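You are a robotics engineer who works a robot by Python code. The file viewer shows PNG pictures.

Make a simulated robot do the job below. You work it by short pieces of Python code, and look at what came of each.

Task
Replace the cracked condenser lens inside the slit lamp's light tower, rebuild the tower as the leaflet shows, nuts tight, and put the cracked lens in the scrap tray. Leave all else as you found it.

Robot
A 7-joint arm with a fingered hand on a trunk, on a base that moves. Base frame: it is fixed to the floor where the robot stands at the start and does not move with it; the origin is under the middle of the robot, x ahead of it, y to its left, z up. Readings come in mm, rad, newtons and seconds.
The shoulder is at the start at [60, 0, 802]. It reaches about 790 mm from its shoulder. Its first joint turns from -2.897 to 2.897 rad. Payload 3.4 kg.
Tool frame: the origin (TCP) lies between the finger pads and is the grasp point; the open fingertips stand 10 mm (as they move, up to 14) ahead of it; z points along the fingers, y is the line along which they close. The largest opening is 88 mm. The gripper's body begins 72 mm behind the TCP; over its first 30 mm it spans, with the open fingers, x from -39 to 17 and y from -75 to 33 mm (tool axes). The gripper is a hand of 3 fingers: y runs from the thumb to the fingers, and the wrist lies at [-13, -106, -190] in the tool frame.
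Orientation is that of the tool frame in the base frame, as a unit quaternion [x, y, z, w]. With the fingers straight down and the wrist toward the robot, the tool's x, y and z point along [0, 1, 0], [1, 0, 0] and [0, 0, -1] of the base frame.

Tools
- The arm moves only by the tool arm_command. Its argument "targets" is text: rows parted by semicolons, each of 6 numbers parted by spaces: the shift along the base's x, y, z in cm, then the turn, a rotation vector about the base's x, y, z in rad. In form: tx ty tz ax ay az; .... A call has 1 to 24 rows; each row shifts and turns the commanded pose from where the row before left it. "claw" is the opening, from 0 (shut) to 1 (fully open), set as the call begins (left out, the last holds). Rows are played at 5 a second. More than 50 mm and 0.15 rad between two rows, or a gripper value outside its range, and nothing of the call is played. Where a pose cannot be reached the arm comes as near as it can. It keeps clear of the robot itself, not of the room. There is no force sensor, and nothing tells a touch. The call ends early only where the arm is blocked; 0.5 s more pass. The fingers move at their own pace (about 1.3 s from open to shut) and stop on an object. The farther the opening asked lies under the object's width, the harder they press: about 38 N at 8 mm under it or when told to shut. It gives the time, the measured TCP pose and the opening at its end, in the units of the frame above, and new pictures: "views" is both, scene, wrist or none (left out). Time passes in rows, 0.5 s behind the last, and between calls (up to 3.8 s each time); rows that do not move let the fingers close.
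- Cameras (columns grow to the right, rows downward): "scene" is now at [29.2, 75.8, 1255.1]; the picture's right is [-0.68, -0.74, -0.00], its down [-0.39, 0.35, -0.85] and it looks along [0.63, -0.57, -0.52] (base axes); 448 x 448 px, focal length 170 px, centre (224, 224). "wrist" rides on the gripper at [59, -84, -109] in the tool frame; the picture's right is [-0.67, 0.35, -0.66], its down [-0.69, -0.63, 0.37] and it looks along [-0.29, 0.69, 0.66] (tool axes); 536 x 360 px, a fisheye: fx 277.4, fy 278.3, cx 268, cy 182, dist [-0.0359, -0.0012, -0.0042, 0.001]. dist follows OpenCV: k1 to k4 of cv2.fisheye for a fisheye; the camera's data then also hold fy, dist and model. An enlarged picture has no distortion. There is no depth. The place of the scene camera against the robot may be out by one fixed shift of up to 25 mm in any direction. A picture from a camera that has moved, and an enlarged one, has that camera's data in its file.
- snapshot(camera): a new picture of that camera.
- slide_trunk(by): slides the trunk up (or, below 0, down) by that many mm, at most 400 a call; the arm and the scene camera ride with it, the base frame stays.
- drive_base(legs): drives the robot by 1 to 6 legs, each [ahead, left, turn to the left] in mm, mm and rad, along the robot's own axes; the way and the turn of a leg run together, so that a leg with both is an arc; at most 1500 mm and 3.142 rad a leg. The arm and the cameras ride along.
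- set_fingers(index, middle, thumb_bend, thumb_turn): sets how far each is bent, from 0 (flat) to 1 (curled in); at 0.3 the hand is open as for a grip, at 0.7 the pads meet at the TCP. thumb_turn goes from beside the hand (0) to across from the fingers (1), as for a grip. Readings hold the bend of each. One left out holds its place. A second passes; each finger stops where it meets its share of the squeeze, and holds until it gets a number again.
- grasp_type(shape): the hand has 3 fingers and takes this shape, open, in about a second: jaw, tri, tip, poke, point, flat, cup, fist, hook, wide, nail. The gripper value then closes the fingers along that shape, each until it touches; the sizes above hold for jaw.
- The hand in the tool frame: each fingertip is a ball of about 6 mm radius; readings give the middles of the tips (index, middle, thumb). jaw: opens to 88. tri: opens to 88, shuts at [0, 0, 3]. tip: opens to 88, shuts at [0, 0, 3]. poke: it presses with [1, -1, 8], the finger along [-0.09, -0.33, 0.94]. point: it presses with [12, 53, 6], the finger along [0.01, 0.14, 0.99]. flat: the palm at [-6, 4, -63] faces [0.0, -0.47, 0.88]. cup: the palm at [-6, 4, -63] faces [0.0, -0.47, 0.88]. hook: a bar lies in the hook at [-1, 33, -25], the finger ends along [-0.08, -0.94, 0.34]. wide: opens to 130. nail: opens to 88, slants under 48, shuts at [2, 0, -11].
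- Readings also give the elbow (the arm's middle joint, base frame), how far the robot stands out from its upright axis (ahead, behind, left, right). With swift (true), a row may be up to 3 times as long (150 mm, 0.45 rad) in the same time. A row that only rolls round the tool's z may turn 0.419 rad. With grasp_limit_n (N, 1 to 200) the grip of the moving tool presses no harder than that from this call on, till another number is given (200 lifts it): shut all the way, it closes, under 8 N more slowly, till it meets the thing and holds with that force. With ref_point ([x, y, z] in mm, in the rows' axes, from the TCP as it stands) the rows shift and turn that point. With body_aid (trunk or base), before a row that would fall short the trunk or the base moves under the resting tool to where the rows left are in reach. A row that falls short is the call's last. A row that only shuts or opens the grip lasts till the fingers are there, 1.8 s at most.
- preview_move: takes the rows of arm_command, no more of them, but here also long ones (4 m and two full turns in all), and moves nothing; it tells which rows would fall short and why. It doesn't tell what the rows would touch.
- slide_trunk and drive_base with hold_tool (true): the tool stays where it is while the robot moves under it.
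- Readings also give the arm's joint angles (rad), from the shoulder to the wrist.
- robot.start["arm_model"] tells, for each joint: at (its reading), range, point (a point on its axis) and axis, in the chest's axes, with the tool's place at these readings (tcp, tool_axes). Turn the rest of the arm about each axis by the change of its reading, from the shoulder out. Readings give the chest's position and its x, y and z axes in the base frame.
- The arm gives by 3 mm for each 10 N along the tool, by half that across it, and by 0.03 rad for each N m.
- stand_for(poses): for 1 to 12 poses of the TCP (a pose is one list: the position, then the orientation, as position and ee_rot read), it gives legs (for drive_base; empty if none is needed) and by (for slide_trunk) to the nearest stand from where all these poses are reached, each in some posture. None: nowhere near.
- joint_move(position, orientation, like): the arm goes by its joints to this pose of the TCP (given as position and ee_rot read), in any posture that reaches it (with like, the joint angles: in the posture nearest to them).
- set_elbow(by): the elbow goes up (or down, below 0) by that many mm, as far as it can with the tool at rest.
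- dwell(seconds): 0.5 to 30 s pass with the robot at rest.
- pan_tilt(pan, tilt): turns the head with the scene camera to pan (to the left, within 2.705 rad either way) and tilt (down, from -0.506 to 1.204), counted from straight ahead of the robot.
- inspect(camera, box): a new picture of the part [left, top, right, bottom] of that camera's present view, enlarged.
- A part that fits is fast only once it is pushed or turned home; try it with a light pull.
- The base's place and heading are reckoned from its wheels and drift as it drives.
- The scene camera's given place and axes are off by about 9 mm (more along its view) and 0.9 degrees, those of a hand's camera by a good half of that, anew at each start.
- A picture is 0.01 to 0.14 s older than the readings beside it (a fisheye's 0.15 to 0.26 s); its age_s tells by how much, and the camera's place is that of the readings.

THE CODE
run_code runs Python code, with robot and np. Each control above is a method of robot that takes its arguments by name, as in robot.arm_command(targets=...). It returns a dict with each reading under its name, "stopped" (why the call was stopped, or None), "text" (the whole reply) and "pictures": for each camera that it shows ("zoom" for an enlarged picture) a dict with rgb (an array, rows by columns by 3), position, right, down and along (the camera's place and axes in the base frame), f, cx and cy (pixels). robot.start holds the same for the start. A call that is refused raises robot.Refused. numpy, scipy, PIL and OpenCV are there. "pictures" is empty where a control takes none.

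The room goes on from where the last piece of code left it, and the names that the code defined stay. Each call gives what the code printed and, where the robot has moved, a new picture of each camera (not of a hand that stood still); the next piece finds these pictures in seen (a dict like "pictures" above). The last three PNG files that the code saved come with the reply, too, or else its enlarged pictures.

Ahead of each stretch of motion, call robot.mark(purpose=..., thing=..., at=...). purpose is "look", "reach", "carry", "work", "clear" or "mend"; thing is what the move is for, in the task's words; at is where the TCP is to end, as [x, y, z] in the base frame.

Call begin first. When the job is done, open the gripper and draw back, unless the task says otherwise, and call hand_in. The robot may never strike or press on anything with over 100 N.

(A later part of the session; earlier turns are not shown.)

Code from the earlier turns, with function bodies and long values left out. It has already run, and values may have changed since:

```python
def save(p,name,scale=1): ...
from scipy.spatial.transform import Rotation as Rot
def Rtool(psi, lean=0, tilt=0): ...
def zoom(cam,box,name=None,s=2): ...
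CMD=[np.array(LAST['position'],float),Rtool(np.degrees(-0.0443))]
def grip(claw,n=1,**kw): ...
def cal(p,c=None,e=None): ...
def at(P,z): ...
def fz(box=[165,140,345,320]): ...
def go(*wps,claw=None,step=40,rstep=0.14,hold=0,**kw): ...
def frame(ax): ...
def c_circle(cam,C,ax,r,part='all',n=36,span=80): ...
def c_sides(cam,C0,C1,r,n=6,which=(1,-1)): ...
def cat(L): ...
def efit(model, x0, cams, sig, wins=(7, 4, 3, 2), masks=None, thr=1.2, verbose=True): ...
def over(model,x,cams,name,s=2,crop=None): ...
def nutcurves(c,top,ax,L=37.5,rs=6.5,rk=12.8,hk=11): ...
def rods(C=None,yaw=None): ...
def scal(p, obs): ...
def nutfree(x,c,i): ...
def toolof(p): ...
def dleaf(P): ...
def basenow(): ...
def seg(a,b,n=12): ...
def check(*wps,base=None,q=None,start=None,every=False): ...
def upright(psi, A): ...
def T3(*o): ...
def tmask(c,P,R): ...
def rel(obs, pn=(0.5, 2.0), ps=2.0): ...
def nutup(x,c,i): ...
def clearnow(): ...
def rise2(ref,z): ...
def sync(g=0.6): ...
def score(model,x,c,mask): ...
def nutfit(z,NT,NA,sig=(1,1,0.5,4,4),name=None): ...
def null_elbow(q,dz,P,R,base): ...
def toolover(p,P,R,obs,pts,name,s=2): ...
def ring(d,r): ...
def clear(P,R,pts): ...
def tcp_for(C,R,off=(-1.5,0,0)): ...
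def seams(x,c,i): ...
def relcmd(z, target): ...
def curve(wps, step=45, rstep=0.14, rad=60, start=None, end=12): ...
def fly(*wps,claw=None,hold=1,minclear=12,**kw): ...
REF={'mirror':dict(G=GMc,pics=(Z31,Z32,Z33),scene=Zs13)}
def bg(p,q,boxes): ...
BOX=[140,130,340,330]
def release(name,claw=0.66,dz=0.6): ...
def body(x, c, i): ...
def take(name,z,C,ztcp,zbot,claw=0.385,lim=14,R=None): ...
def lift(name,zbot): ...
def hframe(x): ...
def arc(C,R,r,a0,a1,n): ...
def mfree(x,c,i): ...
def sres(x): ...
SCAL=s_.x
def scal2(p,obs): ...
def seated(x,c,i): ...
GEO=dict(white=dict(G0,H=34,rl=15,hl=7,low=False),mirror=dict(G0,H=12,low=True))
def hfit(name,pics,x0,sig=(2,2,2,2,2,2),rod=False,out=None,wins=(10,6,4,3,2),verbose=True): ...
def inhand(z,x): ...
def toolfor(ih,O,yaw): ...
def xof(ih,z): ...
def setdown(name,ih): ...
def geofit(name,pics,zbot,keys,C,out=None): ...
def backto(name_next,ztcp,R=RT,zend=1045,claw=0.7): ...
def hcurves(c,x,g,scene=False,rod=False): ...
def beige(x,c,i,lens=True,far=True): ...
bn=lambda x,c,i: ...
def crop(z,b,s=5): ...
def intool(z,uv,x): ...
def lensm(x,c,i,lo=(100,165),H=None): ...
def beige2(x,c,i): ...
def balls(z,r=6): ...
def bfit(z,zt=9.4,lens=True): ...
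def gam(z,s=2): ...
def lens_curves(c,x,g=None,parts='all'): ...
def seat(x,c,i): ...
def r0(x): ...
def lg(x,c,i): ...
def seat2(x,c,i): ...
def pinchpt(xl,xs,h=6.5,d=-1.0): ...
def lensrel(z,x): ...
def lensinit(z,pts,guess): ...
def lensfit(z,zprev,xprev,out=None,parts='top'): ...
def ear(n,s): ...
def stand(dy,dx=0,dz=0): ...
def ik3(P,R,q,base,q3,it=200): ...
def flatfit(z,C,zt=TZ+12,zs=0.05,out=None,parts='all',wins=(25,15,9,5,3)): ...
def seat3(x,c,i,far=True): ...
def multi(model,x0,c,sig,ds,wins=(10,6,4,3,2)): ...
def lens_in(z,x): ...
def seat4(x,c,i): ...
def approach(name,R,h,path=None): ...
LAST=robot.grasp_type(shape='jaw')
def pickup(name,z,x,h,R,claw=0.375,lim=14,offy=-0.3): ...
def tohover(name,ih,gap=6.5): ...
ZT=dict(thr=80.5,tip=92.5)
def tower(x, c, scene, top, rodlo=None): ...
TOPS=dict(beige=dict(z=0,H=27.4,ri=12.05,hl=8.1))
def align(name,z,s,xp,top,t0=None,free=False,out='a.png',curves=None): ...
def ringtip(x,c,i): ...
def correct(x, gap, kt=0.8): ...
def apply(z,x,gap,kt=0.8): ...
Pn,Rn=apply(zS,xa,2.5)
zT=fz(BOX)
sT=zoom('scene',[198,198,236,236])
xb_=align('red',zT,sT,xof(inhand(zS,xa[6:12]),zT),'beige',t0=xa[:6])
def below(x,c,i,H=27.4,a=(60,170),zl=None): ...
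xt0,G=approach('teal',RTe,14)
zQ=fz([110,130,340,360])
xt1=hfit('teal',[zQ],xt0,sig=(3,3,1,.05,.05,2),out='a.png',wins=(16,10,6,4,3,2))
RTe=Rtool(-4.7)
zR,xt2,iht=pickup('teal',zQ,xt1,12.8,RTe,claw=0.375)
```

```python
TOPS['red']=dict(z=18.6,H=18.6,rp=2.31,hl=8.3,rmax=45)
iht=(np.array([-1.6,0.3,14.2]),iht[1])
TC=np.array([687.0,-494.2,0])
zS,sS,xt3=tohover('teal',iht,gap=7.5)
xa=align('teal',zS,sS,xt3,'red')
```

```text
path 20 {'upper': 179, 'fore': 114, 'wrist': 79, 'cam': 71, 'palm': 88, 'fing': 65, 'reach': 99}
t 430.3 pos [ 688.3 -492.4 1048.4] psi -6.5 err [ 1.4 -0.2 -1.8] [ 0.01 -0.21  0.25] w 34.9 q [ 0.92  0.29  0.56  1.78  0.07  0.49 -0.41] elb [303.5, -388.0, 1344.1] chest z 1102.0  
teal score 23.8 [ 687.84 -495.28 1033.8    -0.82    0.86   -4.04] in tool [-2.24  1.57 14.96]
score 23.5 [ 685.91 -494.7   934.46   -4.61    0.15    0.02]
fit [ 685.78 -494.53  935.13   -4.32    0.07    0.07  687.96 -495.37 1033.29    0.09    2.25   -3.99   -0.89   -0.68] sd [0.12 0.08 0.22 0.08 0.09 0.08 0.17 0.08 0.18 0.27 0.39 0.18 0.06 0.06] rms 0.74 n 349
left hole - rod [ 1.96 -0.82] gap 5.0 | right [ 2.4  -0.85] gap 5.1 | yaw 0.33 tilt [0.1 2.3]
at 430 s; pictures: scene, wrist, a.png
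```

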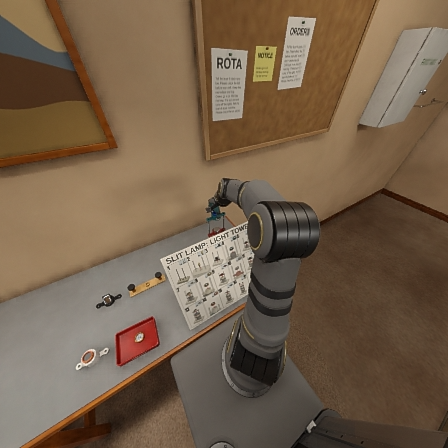

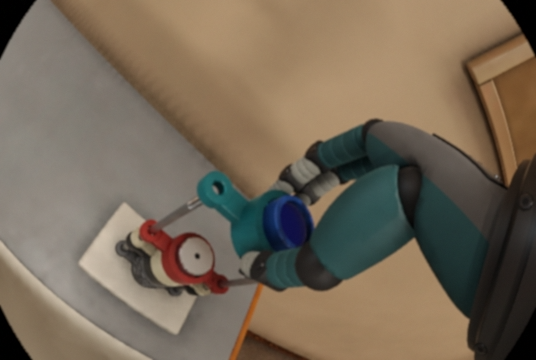

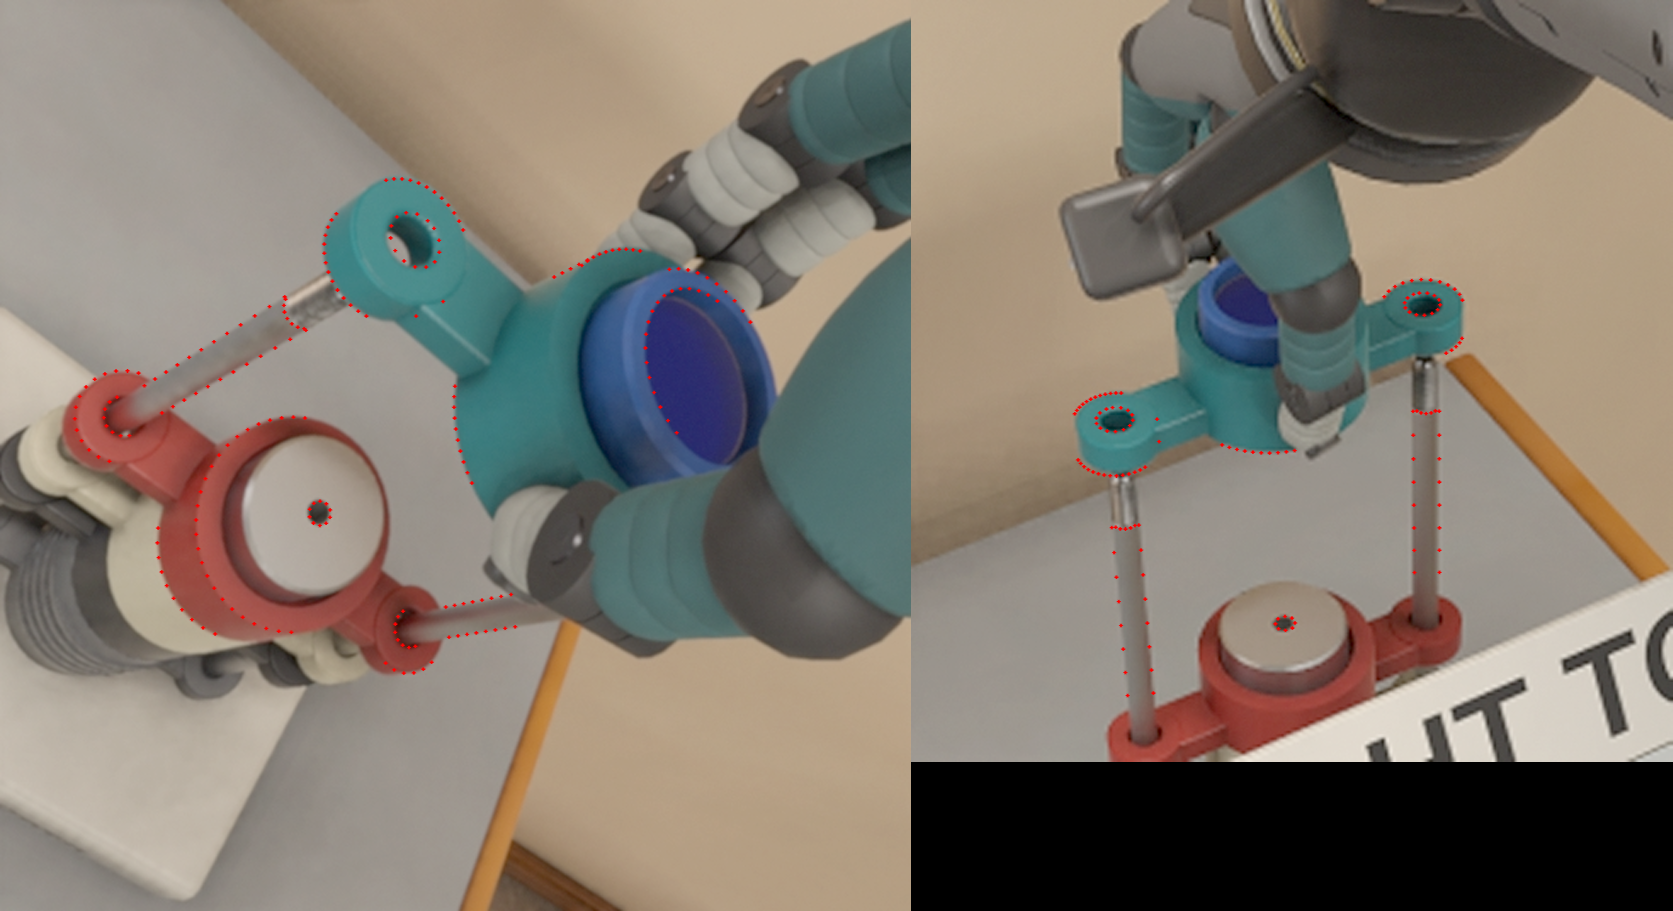

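```python
def align2(name,z,s,x,top,y0=-0.3,sy=0.05,keys=('H','hl','re','rh','rb','rl'),out='a.png',curves=None,sg=0.5):
    cw=cal(z);cs=cal(s,SCAL);top=TOPS[top];P,R=toolof(z);g0=GEO[name]
    t=R.T@(x[6:9]-P);o=R.T@(cw['position']-P);t=o+(t-o)*(y0-o[1])/(t[1]-o[1])
    def full(v): return np.r_[v[:6],P+R@v[6:9],v[9:14]]
    def m(v,c,i):
        g=dict(g0);g.update(zip(keys,v[14:]));u=full(v)
        A=cat([tower(u[:6],c,i==1,top),(curves or hcurves)(c,u[6:12],g,scene=i==1)])
        return (A[0]+u[12]*cs['right']+u[13]*cs['down'],A[1]) if i==1 else A
    v=efit(m,np.r_[x[:6],t,x[9:14],[g0[k] for k in keys]],[cw,cs],[2,2,2,1,.4,.4,1.5,sy,1.5,3,3,2,3,3]+[sg]*len(keys),wins=(6,4,3,2),verbose=False)
    sc=[score(lambda v,c,i_:m(v,c,i),v,c,None) for i,c in enumerate((cw,cs))]
    if out: over(m,v,[cw,cs],out,1.7)
    u=full(v);O,Rp=hframe(u[6:12]);T=u[:3];e=Rot.from_euler('z',u[3],degrees=True).as_matrix()[:,1]
    dl=O+38.3*Rp[:,1]-T-38.3*e;dr=O-38.3*Rp[:,1]-T+38.3*e
    print('in tool',v[6:9].round(2),'left',dl[:2].round(2),'gap',round(dl[2]-ZT['tip'],1),'| right',dr[:2].round(2),'gap',round(dr[2]-ZT['tip'],1),'| yaw',round(u[11]-u[3],2),'tilt',u[9:11].round(1),{k:round(float(a),2) for k,a in zip(keys,v[14:])},np.round(sc,2))
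    return u
for y0 in (1.7,0.7,-0.3): u=align2('teal',zS,sS,xa,'red',y0)
u=align2('teal',zS,sS,xa,'red',0,sy=3,out=None)
print('red, as a control');ur=align2('red',zT,sT,xb_,'beige',0,sy=3,out=None)
print(LAST['fingertips'],zT['tips'])
save(np.hstack([crop(z,(170,70,500,410),2) for z in (zT,zS)]),'b.png')
```

```text
in tool [-2.11  1.69 15.44] left [ 1.91 -0.64] gap 5.2 | right [ 2.49 -0.68] gap 5.2 | yaw 0.43 tilt [0.1 1.5] {'H': 21.76, 'hl': 7.74, 're': 8.93, 'rh': 3.32, 'rb': 20.72, 'rl': 15.02} [23.79 23.59]
in tool [-1.79  0.7  14.23] left [ 1.02 -0.21] gap 6.2 | right [ 1.59 -0.25] gap 6.0 | yaw 0.43 tilt [0.4 2.3] {'H': 21.47, 'hl': 7.56, 're': 8.82, 'rh': 3.27, 'rb': 20.79, 'rl': 15.12} [23.8  23.69]
in tool [-1.48 -0.3  13.03] left [0.2  0.18] gap 7.1 | right [0.72 0.15] gap 6.8 | yaw 0.39 tilt [0.6 3.2] {'H': 21.16, 'hl': 7.37, 're': 8.72, 'rh': 3.21, 'rb': 20.87, 'rl': 15.23} [23.79 23.65]
in tool [-1.57 -0.01 13.38] left [0.42 0.07] gap 6.9 | right [0.98 0.03] gap 6.6 | yaw 0.42 tilt [0.6 3. ] {'H': 21.26, 'hl': 7.4, 're': 8.76, 'rh': 3.2, 'rb': 20.85, 'rl': 15.22} [23.79 23.66]
red, as a control
in tool [-1.96 -0.96 11.55] left [-0.03 -0.52] gap 2.7 | right [ 0.01 -0.52] gap 3.7 | yaw 0.02 tilt [-1.1  1.9] {'H': 19.21, 'hl': 7.84, 're': 8.99, 'rh': 3.22, 'rb': 20.84, 'rl': 14.96} [22.63 23.38]
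[[5.1, 21.7, 3.1], [-9.6, 24.2, 3.1], [-0.1, -24.6, 2.4]] [[4.7, 21.7, 3.3], [-8.7, 23.2, 3.2], [-0.5, -26.1, 2.6]]
at 430 s; pictures: a.png, b.png
```

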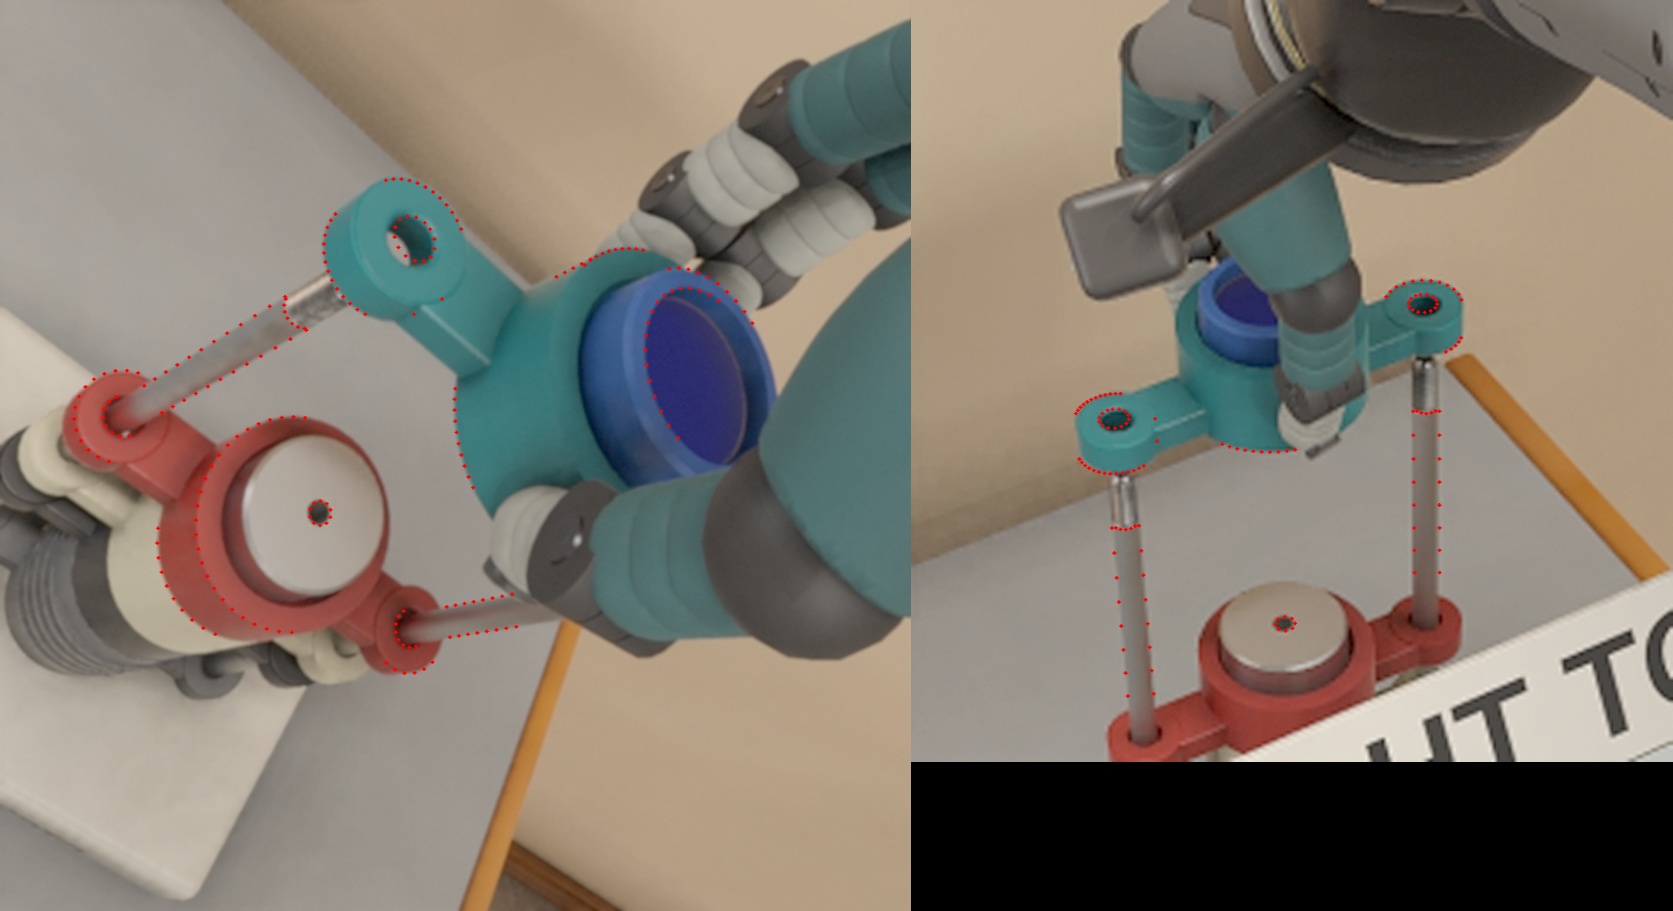

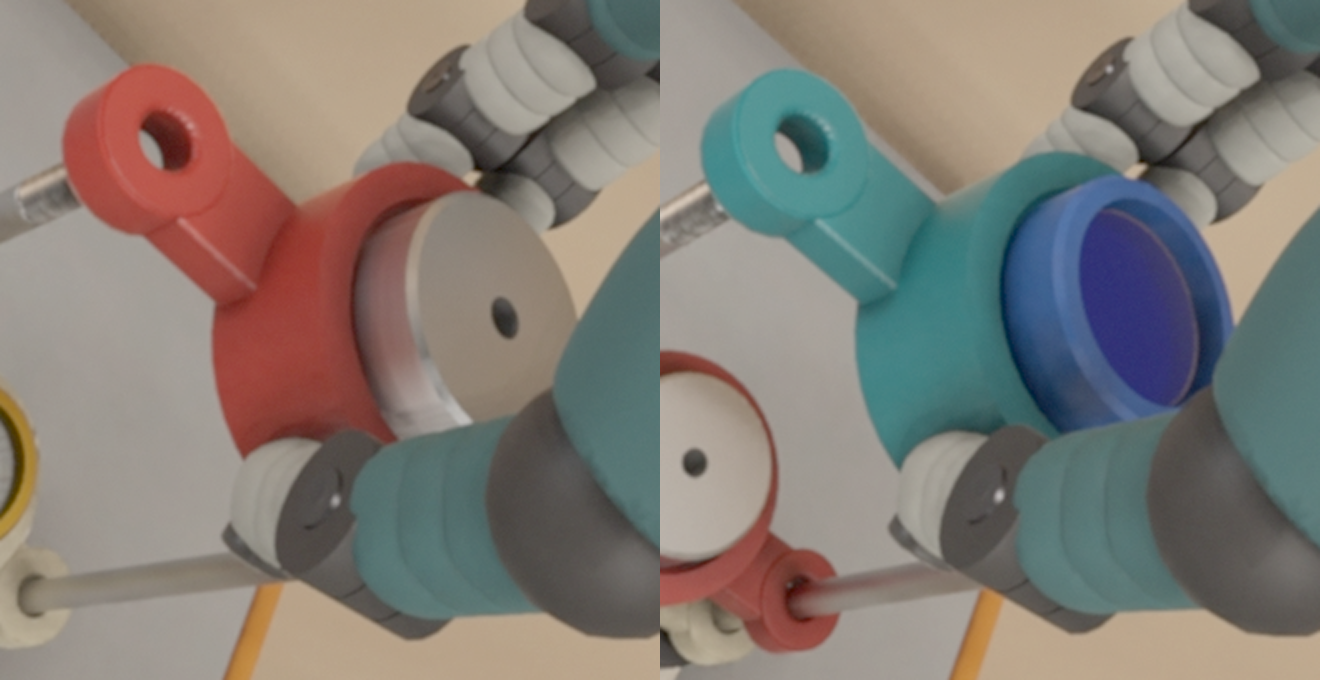

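```python
Pn,Rn=apply(zS,u,2.5,kt=0.4);print(Pn-CMD[0])
go((Pn,Rn,3),(Pn-[0,0,8.5],Rn,2.5),hold=1)
zU=fz(BOX);sU=zoom('scene',[198,198,236,236]);print(LAST['fingertips'])
save(np.hstack([crop(zU,(120,40,480,400),2),crop(sU,(40,60,400,420),2)]),'a.png')
```

```text
[-0.84859718 -0.01538739 -4.23837411]
t 432.5 pos [ 686.7 -492.9 1037.7] psi -7.0 err [ 0.6 -0.7  0.3] [-0.11  0.08  0.1 ] w 34.5 q [ 0.91  0.3   0.56  1.81  0.06  0.44 -0.4 ] elb [306.6, -386.9, 1340.4] chest z 1102.0  
[[5.1, 21.7, 3.1], [-9.6, 24.2, 3.1], [-0.1, -24.6, 2.4]]
at 433 s; pictures: scene, wrist, a.png
```

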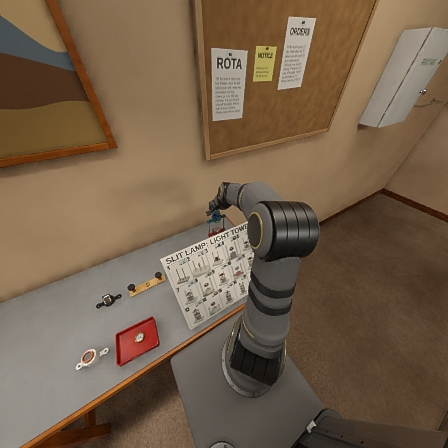

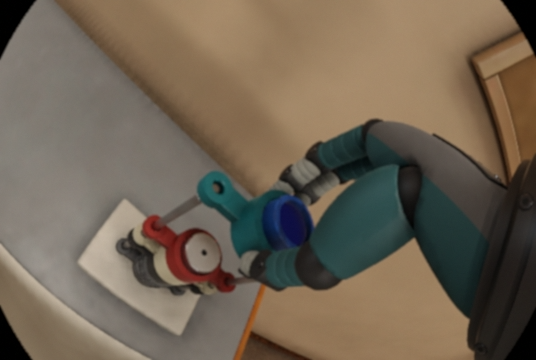

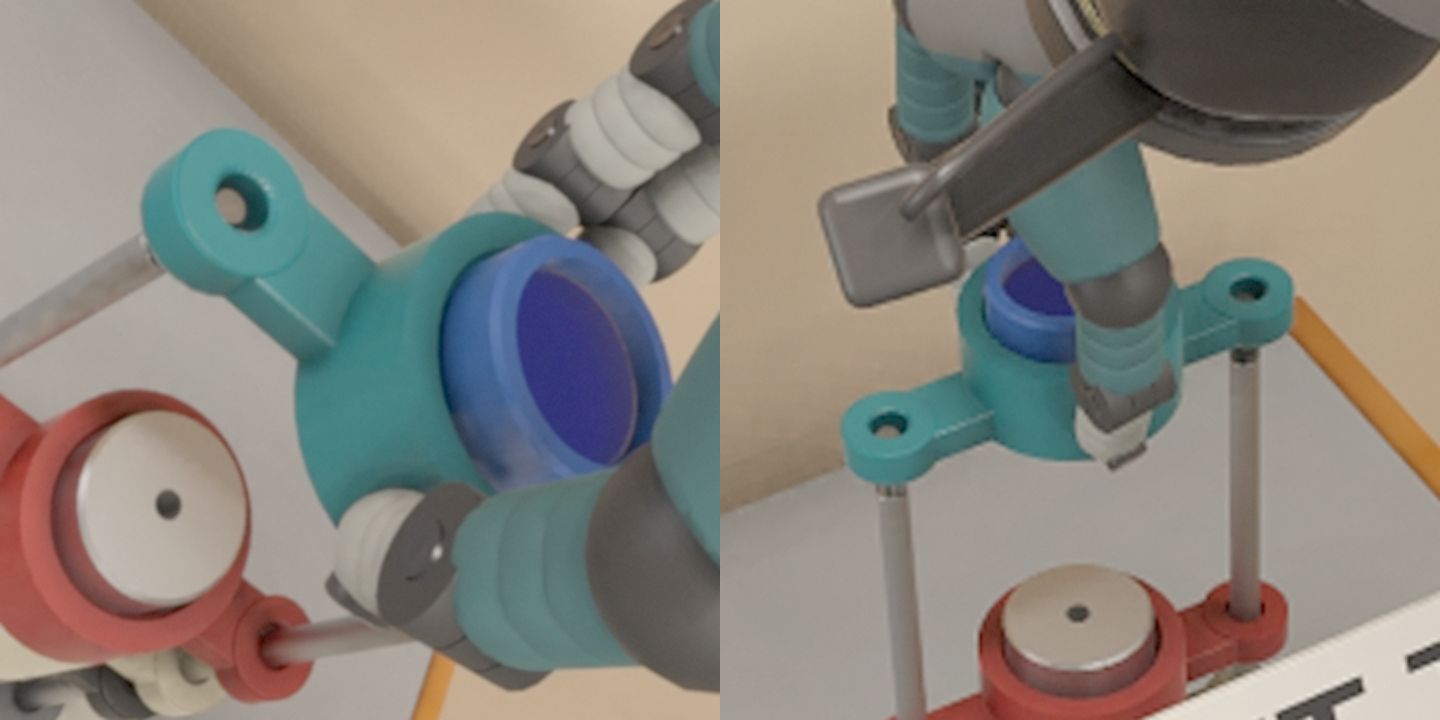

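```python
P1=CMD[0].copy()
go((P1-[0,0,57],Rn,14),(P1-[0,0,70.5],Rn,4),hold=1)
zV=fz(BOX);print(LAST['fingertips'],clearnow())
save(np.hstack([crop(z,(40,80,480,420),2) for z in (REF['teal']['pics'][0],zV)]),'a.png')
```

```text
t 434.7 pos [ 687.  -492.3  966.8] psi -7.0 err [ 0.9 -0.1 -0.1] [-0.11  0.08  0.1 ] w 34.7 q [ 0.85  0.43  0.5   1.88  0.01  0.24 -0.4 ] elb [326.5, -407.7, 1325.2] chest z 1102.0  
[[5.1, 21.7, 3.1], [-9.6, 24.2, 3.1], [-0.1, -24.6, 2.4]] {'upper': np.float64(244.1519995298671), 'fore': np.float64(32.169971975463596), 'wrist': np.float64(27.11375847806859), 'cam': np.float64(24.63936795933511), 'palm': np.float64(55.82887415259536), 'fing': np.float64(89.82554720013678)}
at 435 s; pictures: scene, wrist, a.png
```

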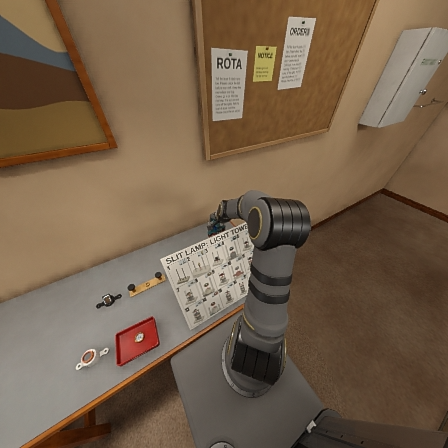

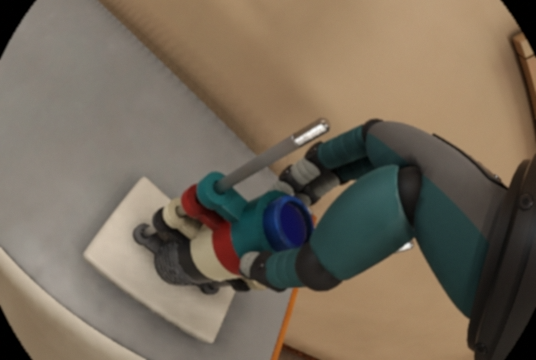

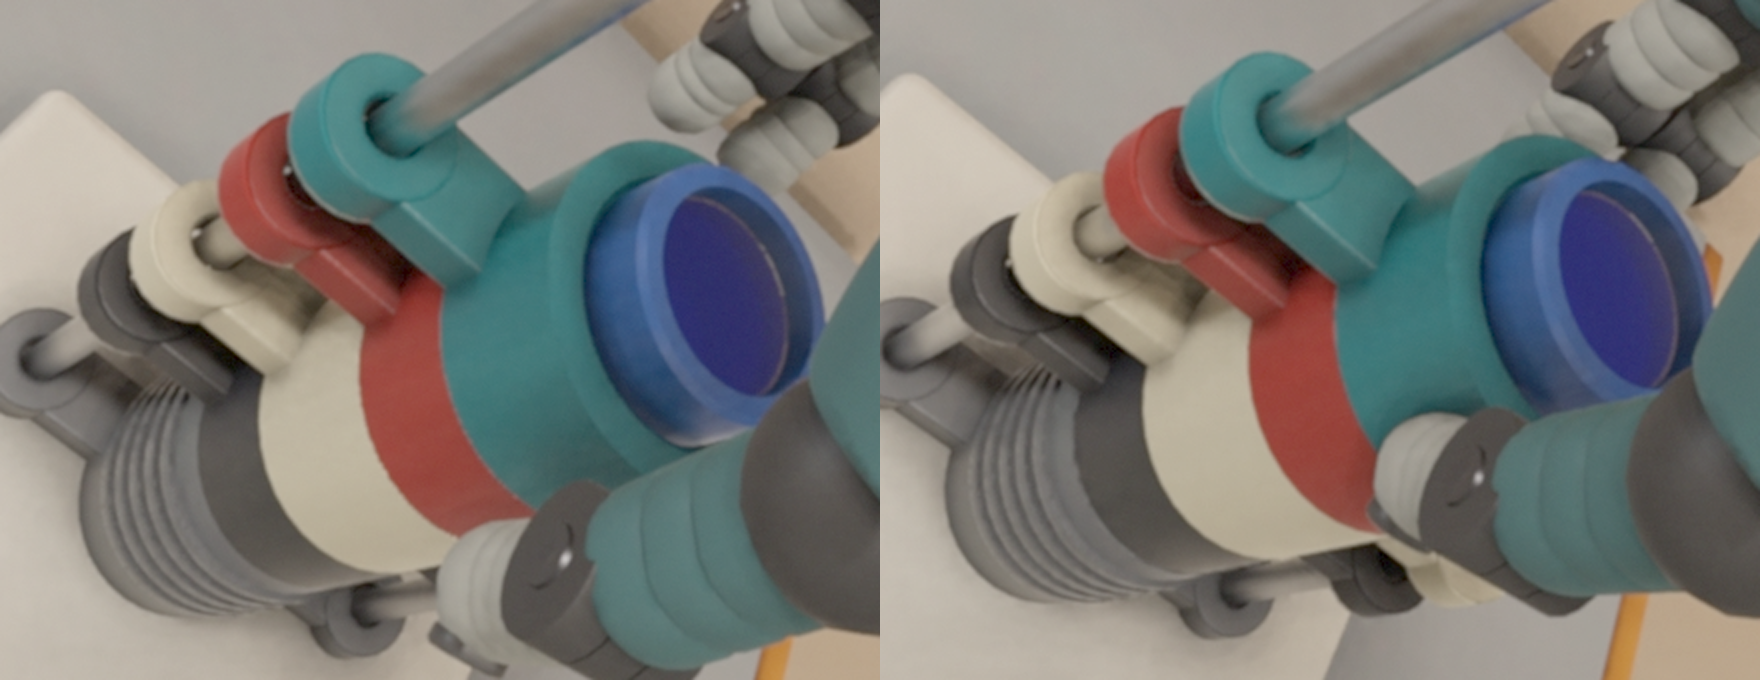

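```python
go((CMD[0]-[0,0,1.3],Rn))
robot.mark(purpose='clear',thing='teal housing',at=[TC[0],TC[1],1062])
grip(0.66,n=2)
zW=fz(BOX)
save(np.hstack([crop(z,(40,80,480,420),2) for z in (REF['teal']['pics'][0],zW)]),'b.png')
RWh=Rtool(REF['white']['x'][5])
SH=np.array([-2.5,2.0,0])
xw0,G=approach('white',RWh,23)
fly((at(CMD[0],1062),Rn),([690,-400,1075],RWh),([690,-130,1070],RWh),([(690+2*G[0])/3,G[1]-25,1020],RWh),(G+[0,0,90],RWh),(G+[0,0,44],RWh))
zQ=fz([110,130,340,360]);xw1=hfit('white',[zQ],xw0,sig=(3,3,1,.05,.05,2),out='a.png',wins=(16,10,6,4,3,2));print(toolof(zQ)[0],CMD[0])
```

```text
t 435.2 pos [ 686.9 -492.2  966.3] psi -7.0 err [0.8 0.  0.7] [-0.2   0.01  0.1 ] w 34.8 q [ 0.85  0.43  0.5   1.89  0.01  0.24 -0.4 ] elb [326.5, -407.7, 1325.2] chest z 1102.0  
t 436.7 pos [ 688.2 -492.5  963.9] psi -6.9 err [ 2.1 -0.3 -1.7] [-0.2   0.01  0.26] w 57.5 q [ 0.85  0.44  0.5   1.89  0.01  0.24 -0.4 ] elb [329.4, -409.5, 1324.9] chest z 1102.0  
path 20 {'upper': 210, 'fore': 54, 'wrist': 40, 'cam': 27, 'palm': 57, 'fing': 66, 'reach': 99}
t 441.9 pos [522.7  97.4 887.4] psi -2.6 err [-0.1  1.3  0.2] [ 0.16 -0.    0.1 ] w 57.7 q [-0.76  0.81  0.54  1.63 -1.33  0.99  2.03] elb [377.2, -164.8, 1262.1] chest z 1102.6  
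white score 21.1 [523.71  93.39 819.56  -0.01   0.01  -2.87] in tool [-3.8   0.86 67.96]
[523.04208962  97.25721326 887.51673476] [522.75401418  96.14600438 887.2       ]
at 442 s; pictures: scene, wrist, b.png, a.png
```

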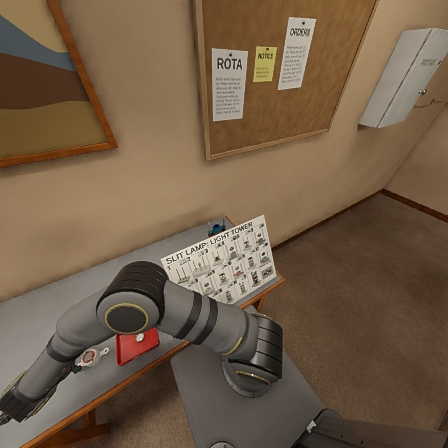

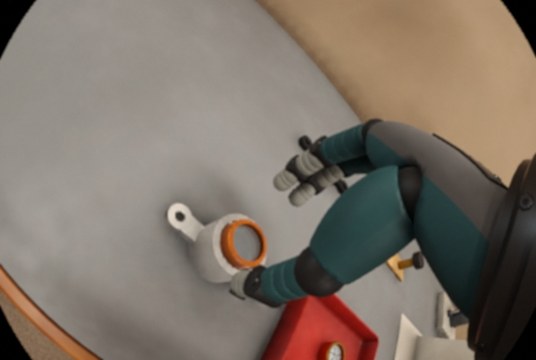

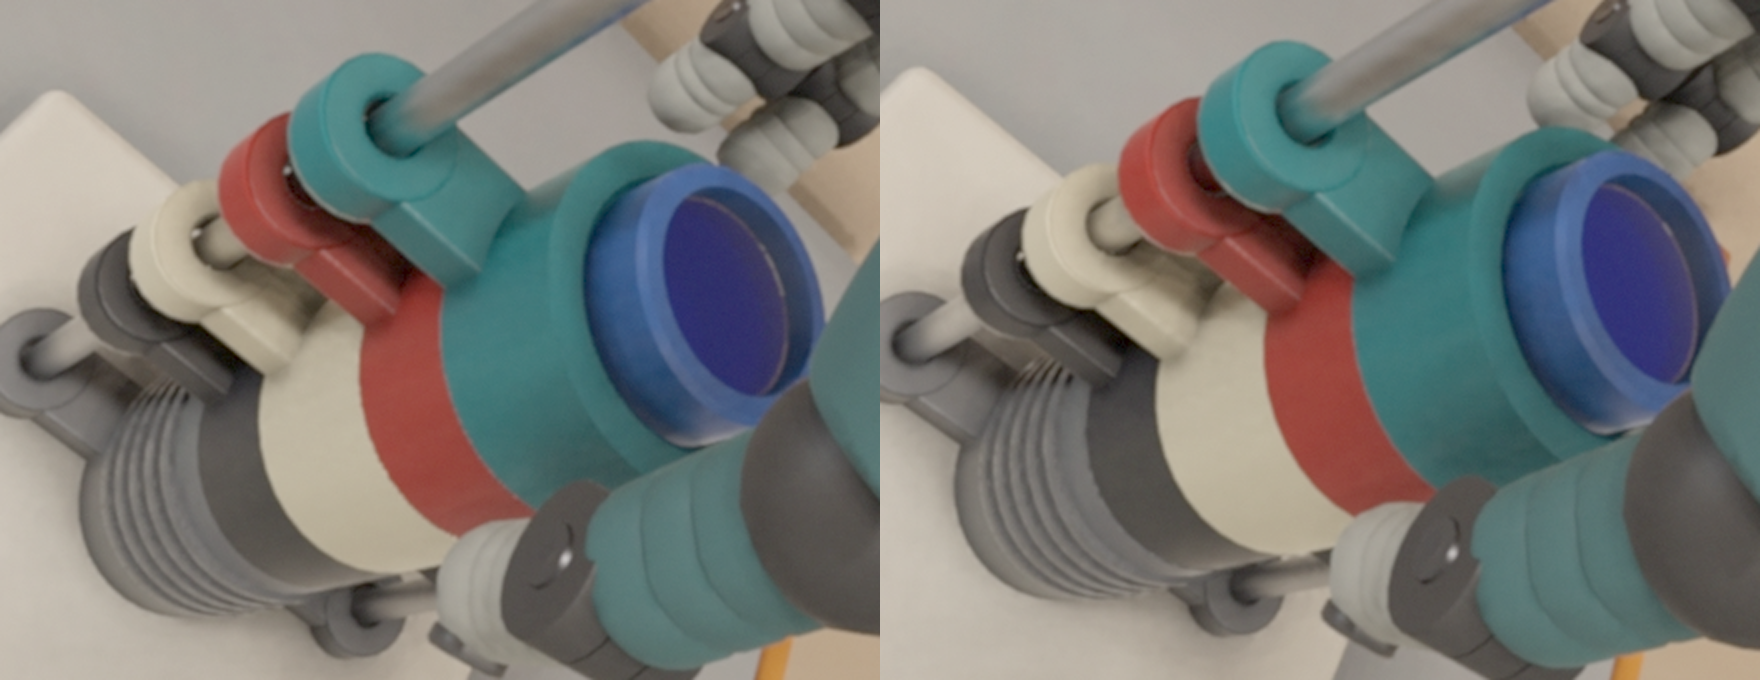

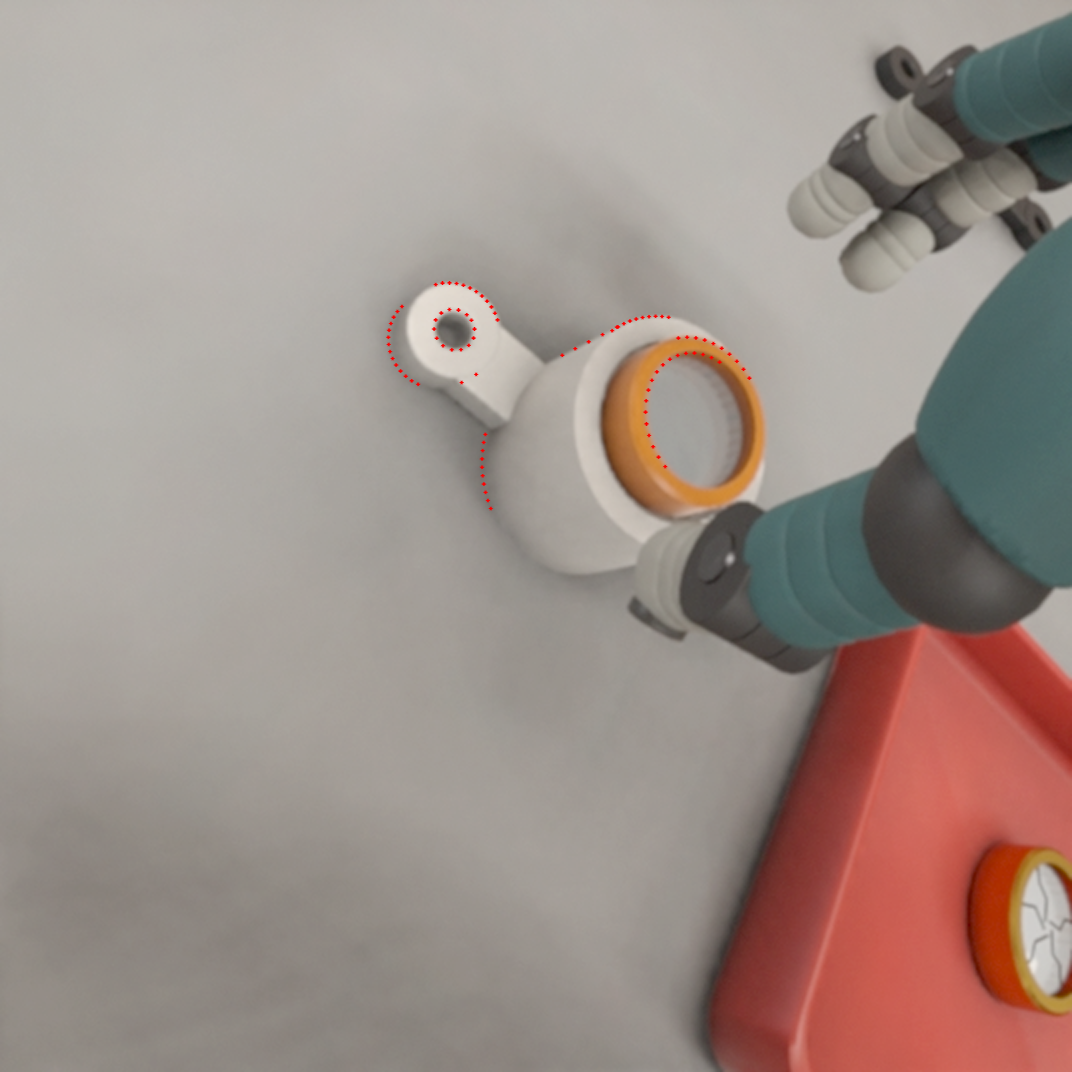

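```python
RWh=Rtool(-2.9)
zR,xw2,ihw=pickup('white',zQ,xw1,22,RWh,claw=0.375)
```

```text
G [523.8  94.1 841.2]
t 443.5 pos [525.8  96.1 841.8] psi -2.6 err [2.  2.  0.6] [ 0.16 -0.    0.31] w 57.7 q [-0.8   0.92  0.48  1.61 -1.4   0.94  2.12] elb [383.6, -145.5, 1240.4] chest z 1102.6  
white score 21.7 [522.13  94.19 816.82  -0.    -0.    -2.36] in tool [-1.6  -2.04 23.87]
t 445.5 pos [525.7  96.1 841.6] psi -2.6 err [1.9 2.  0.4] [ 0.16 -0.    0.31] w 35.7 q [-0.8   0.92  0.48  1.61 -1.4   0.94  2.12] elb [383.6, -145.5, 1240.4] chest z 1102.6  
[[5.8, 21.4, 2.9], [-9.4, 22.9, 3.7], [0.0, -26.4, 1.5]]
t 447.2 pos [526.   95.  861.9] psi -2.6 err [ 2.2  0.9 -1.3] [ 0.16 -0.    0.31] w 33.8 q [-0.76  0.87  0.53  1.63 -1.38  0.96  2.08] elb [379.2, -156.7, 1247.6] chest z 1101.6  
white score 24.1 [525.48  91.39 839.91  -0.31  -0.15  -1.56] in tool [-3.16  0.2  22.48]
[[5.8, 21.4, 2.9], [-10.8, 23.0, 3.4], [0.3, -25.5, 3.0]]
at 447 s; pictures: scene, wrist, a.png
```

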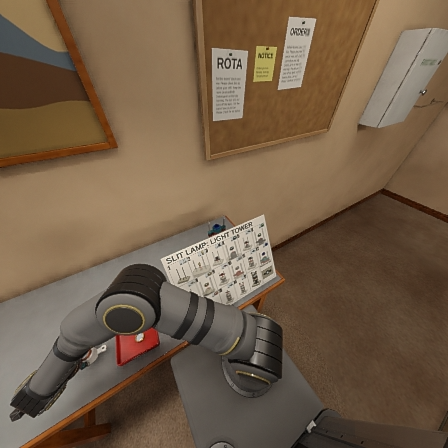

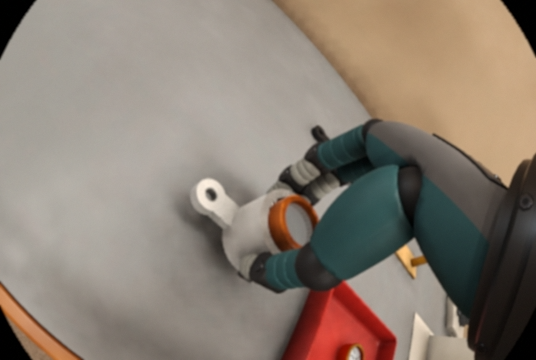

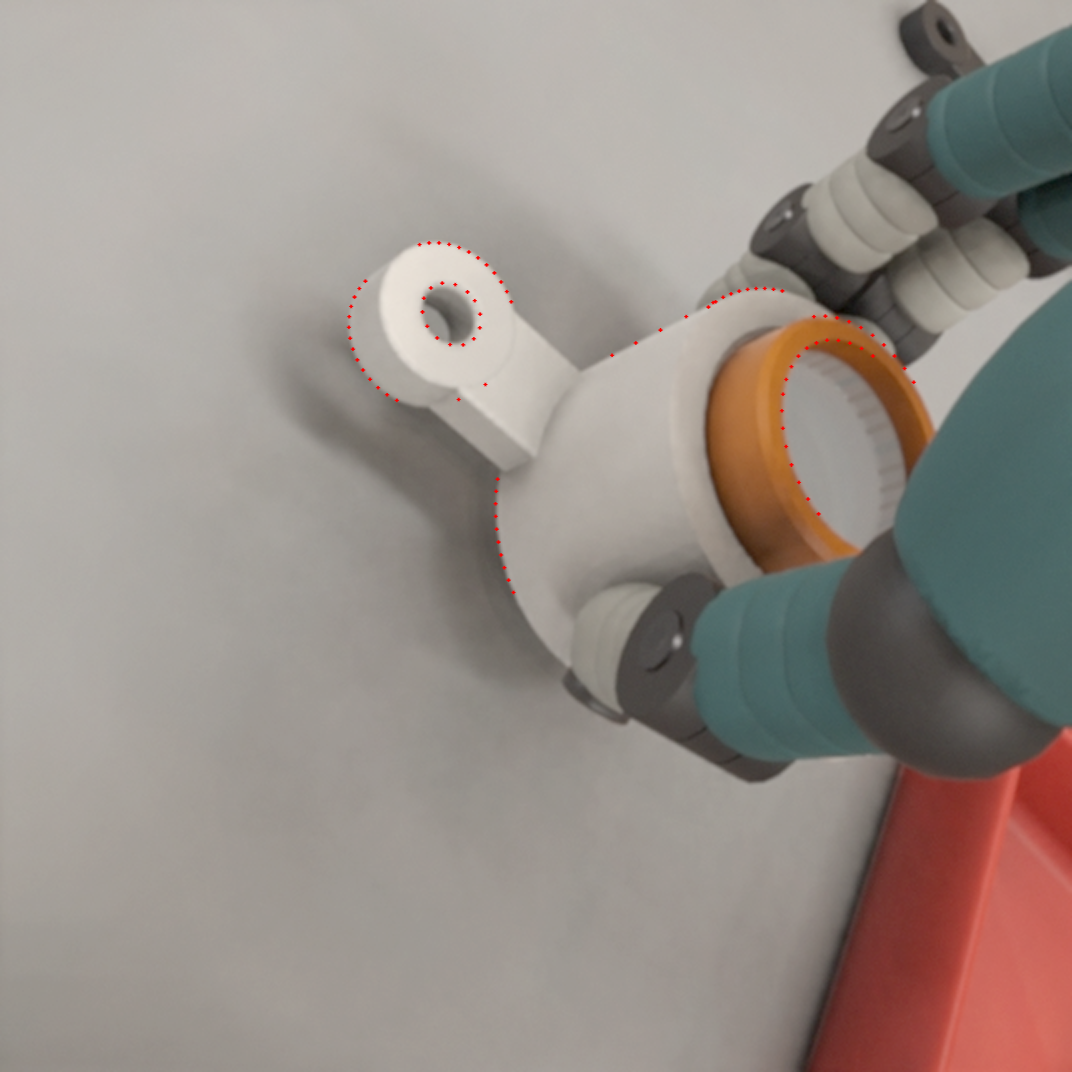

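```python
TOPS['teal']=dict(z=18.6+21.0,H=21.0,ri=12.0,hl=8.0,rmax=62,e2=True,a1=190)
ihw=(np.array([-2.5,-0.7,21.5]),ihw[1])
TC=np.array([686.3,-494.0,0])
zS,sS,xw3=tohover('white',ihw,gap=7)
xa=align('white',zS,sS,xw3,'teal',out=None)
u=align2('white',zS,sS,xa,'teal',-0.7,sy=3,out='a.png');u2=align2('white',zS,sS,xa,'teal',-0.9,out=None);print(LAST['fingertips'])
```

```text
path 21 {'upper': 212, 'fore': 121, 'wrist': 84, 'cam': 78, 'palm': 94, 'fing': 65, 'reach': 99}
t 453.1 pos [ 690.  -488.5 1054.4] psi -5.3 err [ 2.7  3.2 -2.6] [-0.21 -0.14  0.25] w 33.1 q [ 0.87  0.29  0.51  1.74  0.15  0.54 -0.47] elb [305.3, -383.7, 1345.2] chest z 1101.5  
white score 23.7 [ 690.51 -492.18 1031.29    0.35    0.78   -3.34] in tool [-3.58  0.11 22.96]
score 23.3 [ 687.46 -493.85  933.74   -4.82   -0.14   -0.01]
fit [ 687.27 -493.69  934.5    -4.48   -0.21    0.1   690.77 -492.21 1030.17    2.08    2.83   -3.37    0.5    -0.66] sd [0.11 0.08 0.19 0.08 0.09 0.07 0.16 0.07 0.19 0.23 0.31 0.16 0.06 0.07] rms 0.76 n 378
Traceback (most recent call last):
  File "code162", line 5, in <module>
    xa=align('white',zS,sS,xw3,'teal',out=None)
  File "code146", line 34, in align
    over(m,x,[cw,cs],out,1.7)
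    ~~~~^^^^^^^^^^^^^^^^^^^^^
  File "code45", line 53, in over
    H=max(o.shape[0] for o in out);save(np.hstack([np.pad(o,((0,H-o.shape[0]),(0,0),(0,0))) for o in out]),name)
                                   ~~~~^^^^^^^^^^^^^^^^^^^^^^^^^^^^^^^^^^^^^^^^^^^^^^^^^^^^^^^^^^^^^^^^^^^^^^^^^
  File "code2", line 6, in save
    im.save(name)
    ~~~~~~~^^^^^^
ValueError: unknown file extension:
at 453 s; pictures: scene, wrist, 569_zoom.png, 570_zoom.png
```

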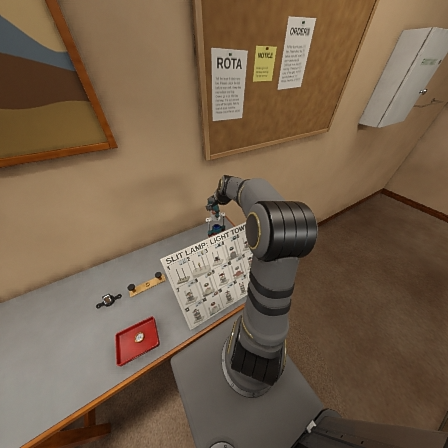

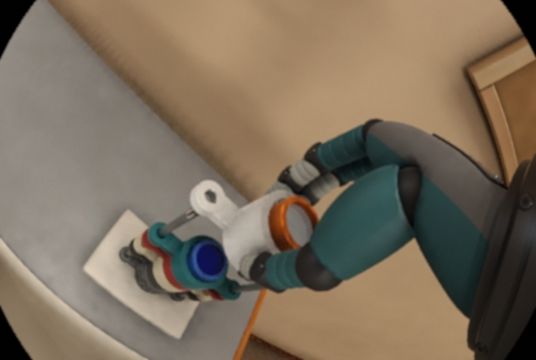

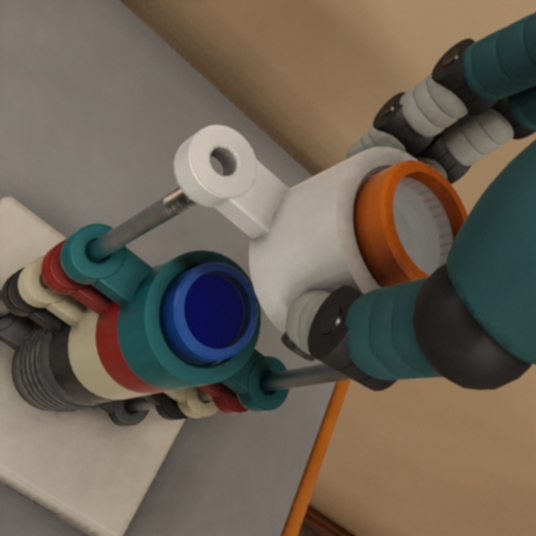

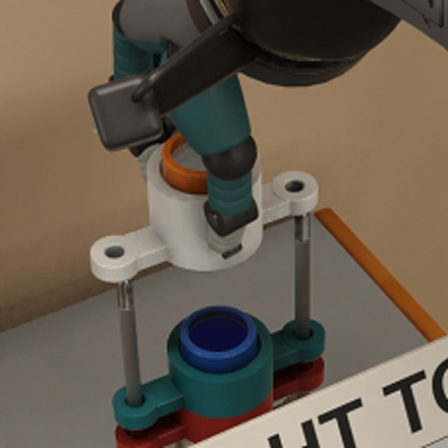

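```python
xa=align('white',zS,sS,xw3,'teal',out='b.png')
u=align2('white',zS,sS,xa,'teal',-0.7,sy=3,out='a.png');u2=align2('white',zS,sS,xa,'teal',-0.9,out=None);print(LAST['fingertips'],toolof(zS)[0]-CMD[0])
```

```text
score 23.3 [ 687.46 -493.85  933.74   -4.82   -0.14   -0.01]
fit [ 687.27 -493.69  934.5    -4.48   -0.21    0.1   690.77 -492.21 1030.17    2.08    2.83   -3.37    0.5    -0.66] sd [0.11 0.08 0.19 0.08 0.09 0.07 0.16 0.07 0.19 0.23 0.31 0.16 0.06 0.07] rms 0.76 n 378
left hole - rod [2.78 1.53] gap 3.3 | right [4.24 1.44] gap 1.8 | yaw 1.11 tilt [2.1 2.8]
in tool [-3.24 -0.36 23.16] left [2.04 1.93] gap 4.2 | right [3.56 1.84] gap 2.5 | yaw 1.16 tilt [2.4 2.6] {'H': 33.65, 'hl': 7.43, 're': 9.08, 'rh': 3.43, 'rb': 21.17, 'rl': 15.26} [23.61 23.93]
in tool [-3.03 -0.89 22.49] left [1.6  2.15] gap 4.7 | right [3.1  2.07] gap 3.0 | yaw 1.14 tilt [2.5 3. ] {'H': 33.46, 'hl': 7.31, 're': 9.02, 'rh': 3.42, 'rb': 21.17, 'rl': 15.29} [23.61 23.95]
[[5.0, 22.3, 4.4], [-10.8, 23.0, 3.4], [0.4, -25.3, 1.0]] [ 3.52901073  3.0910502  -2.75868428]
at 453 s; pictures: b.png, a.png
```

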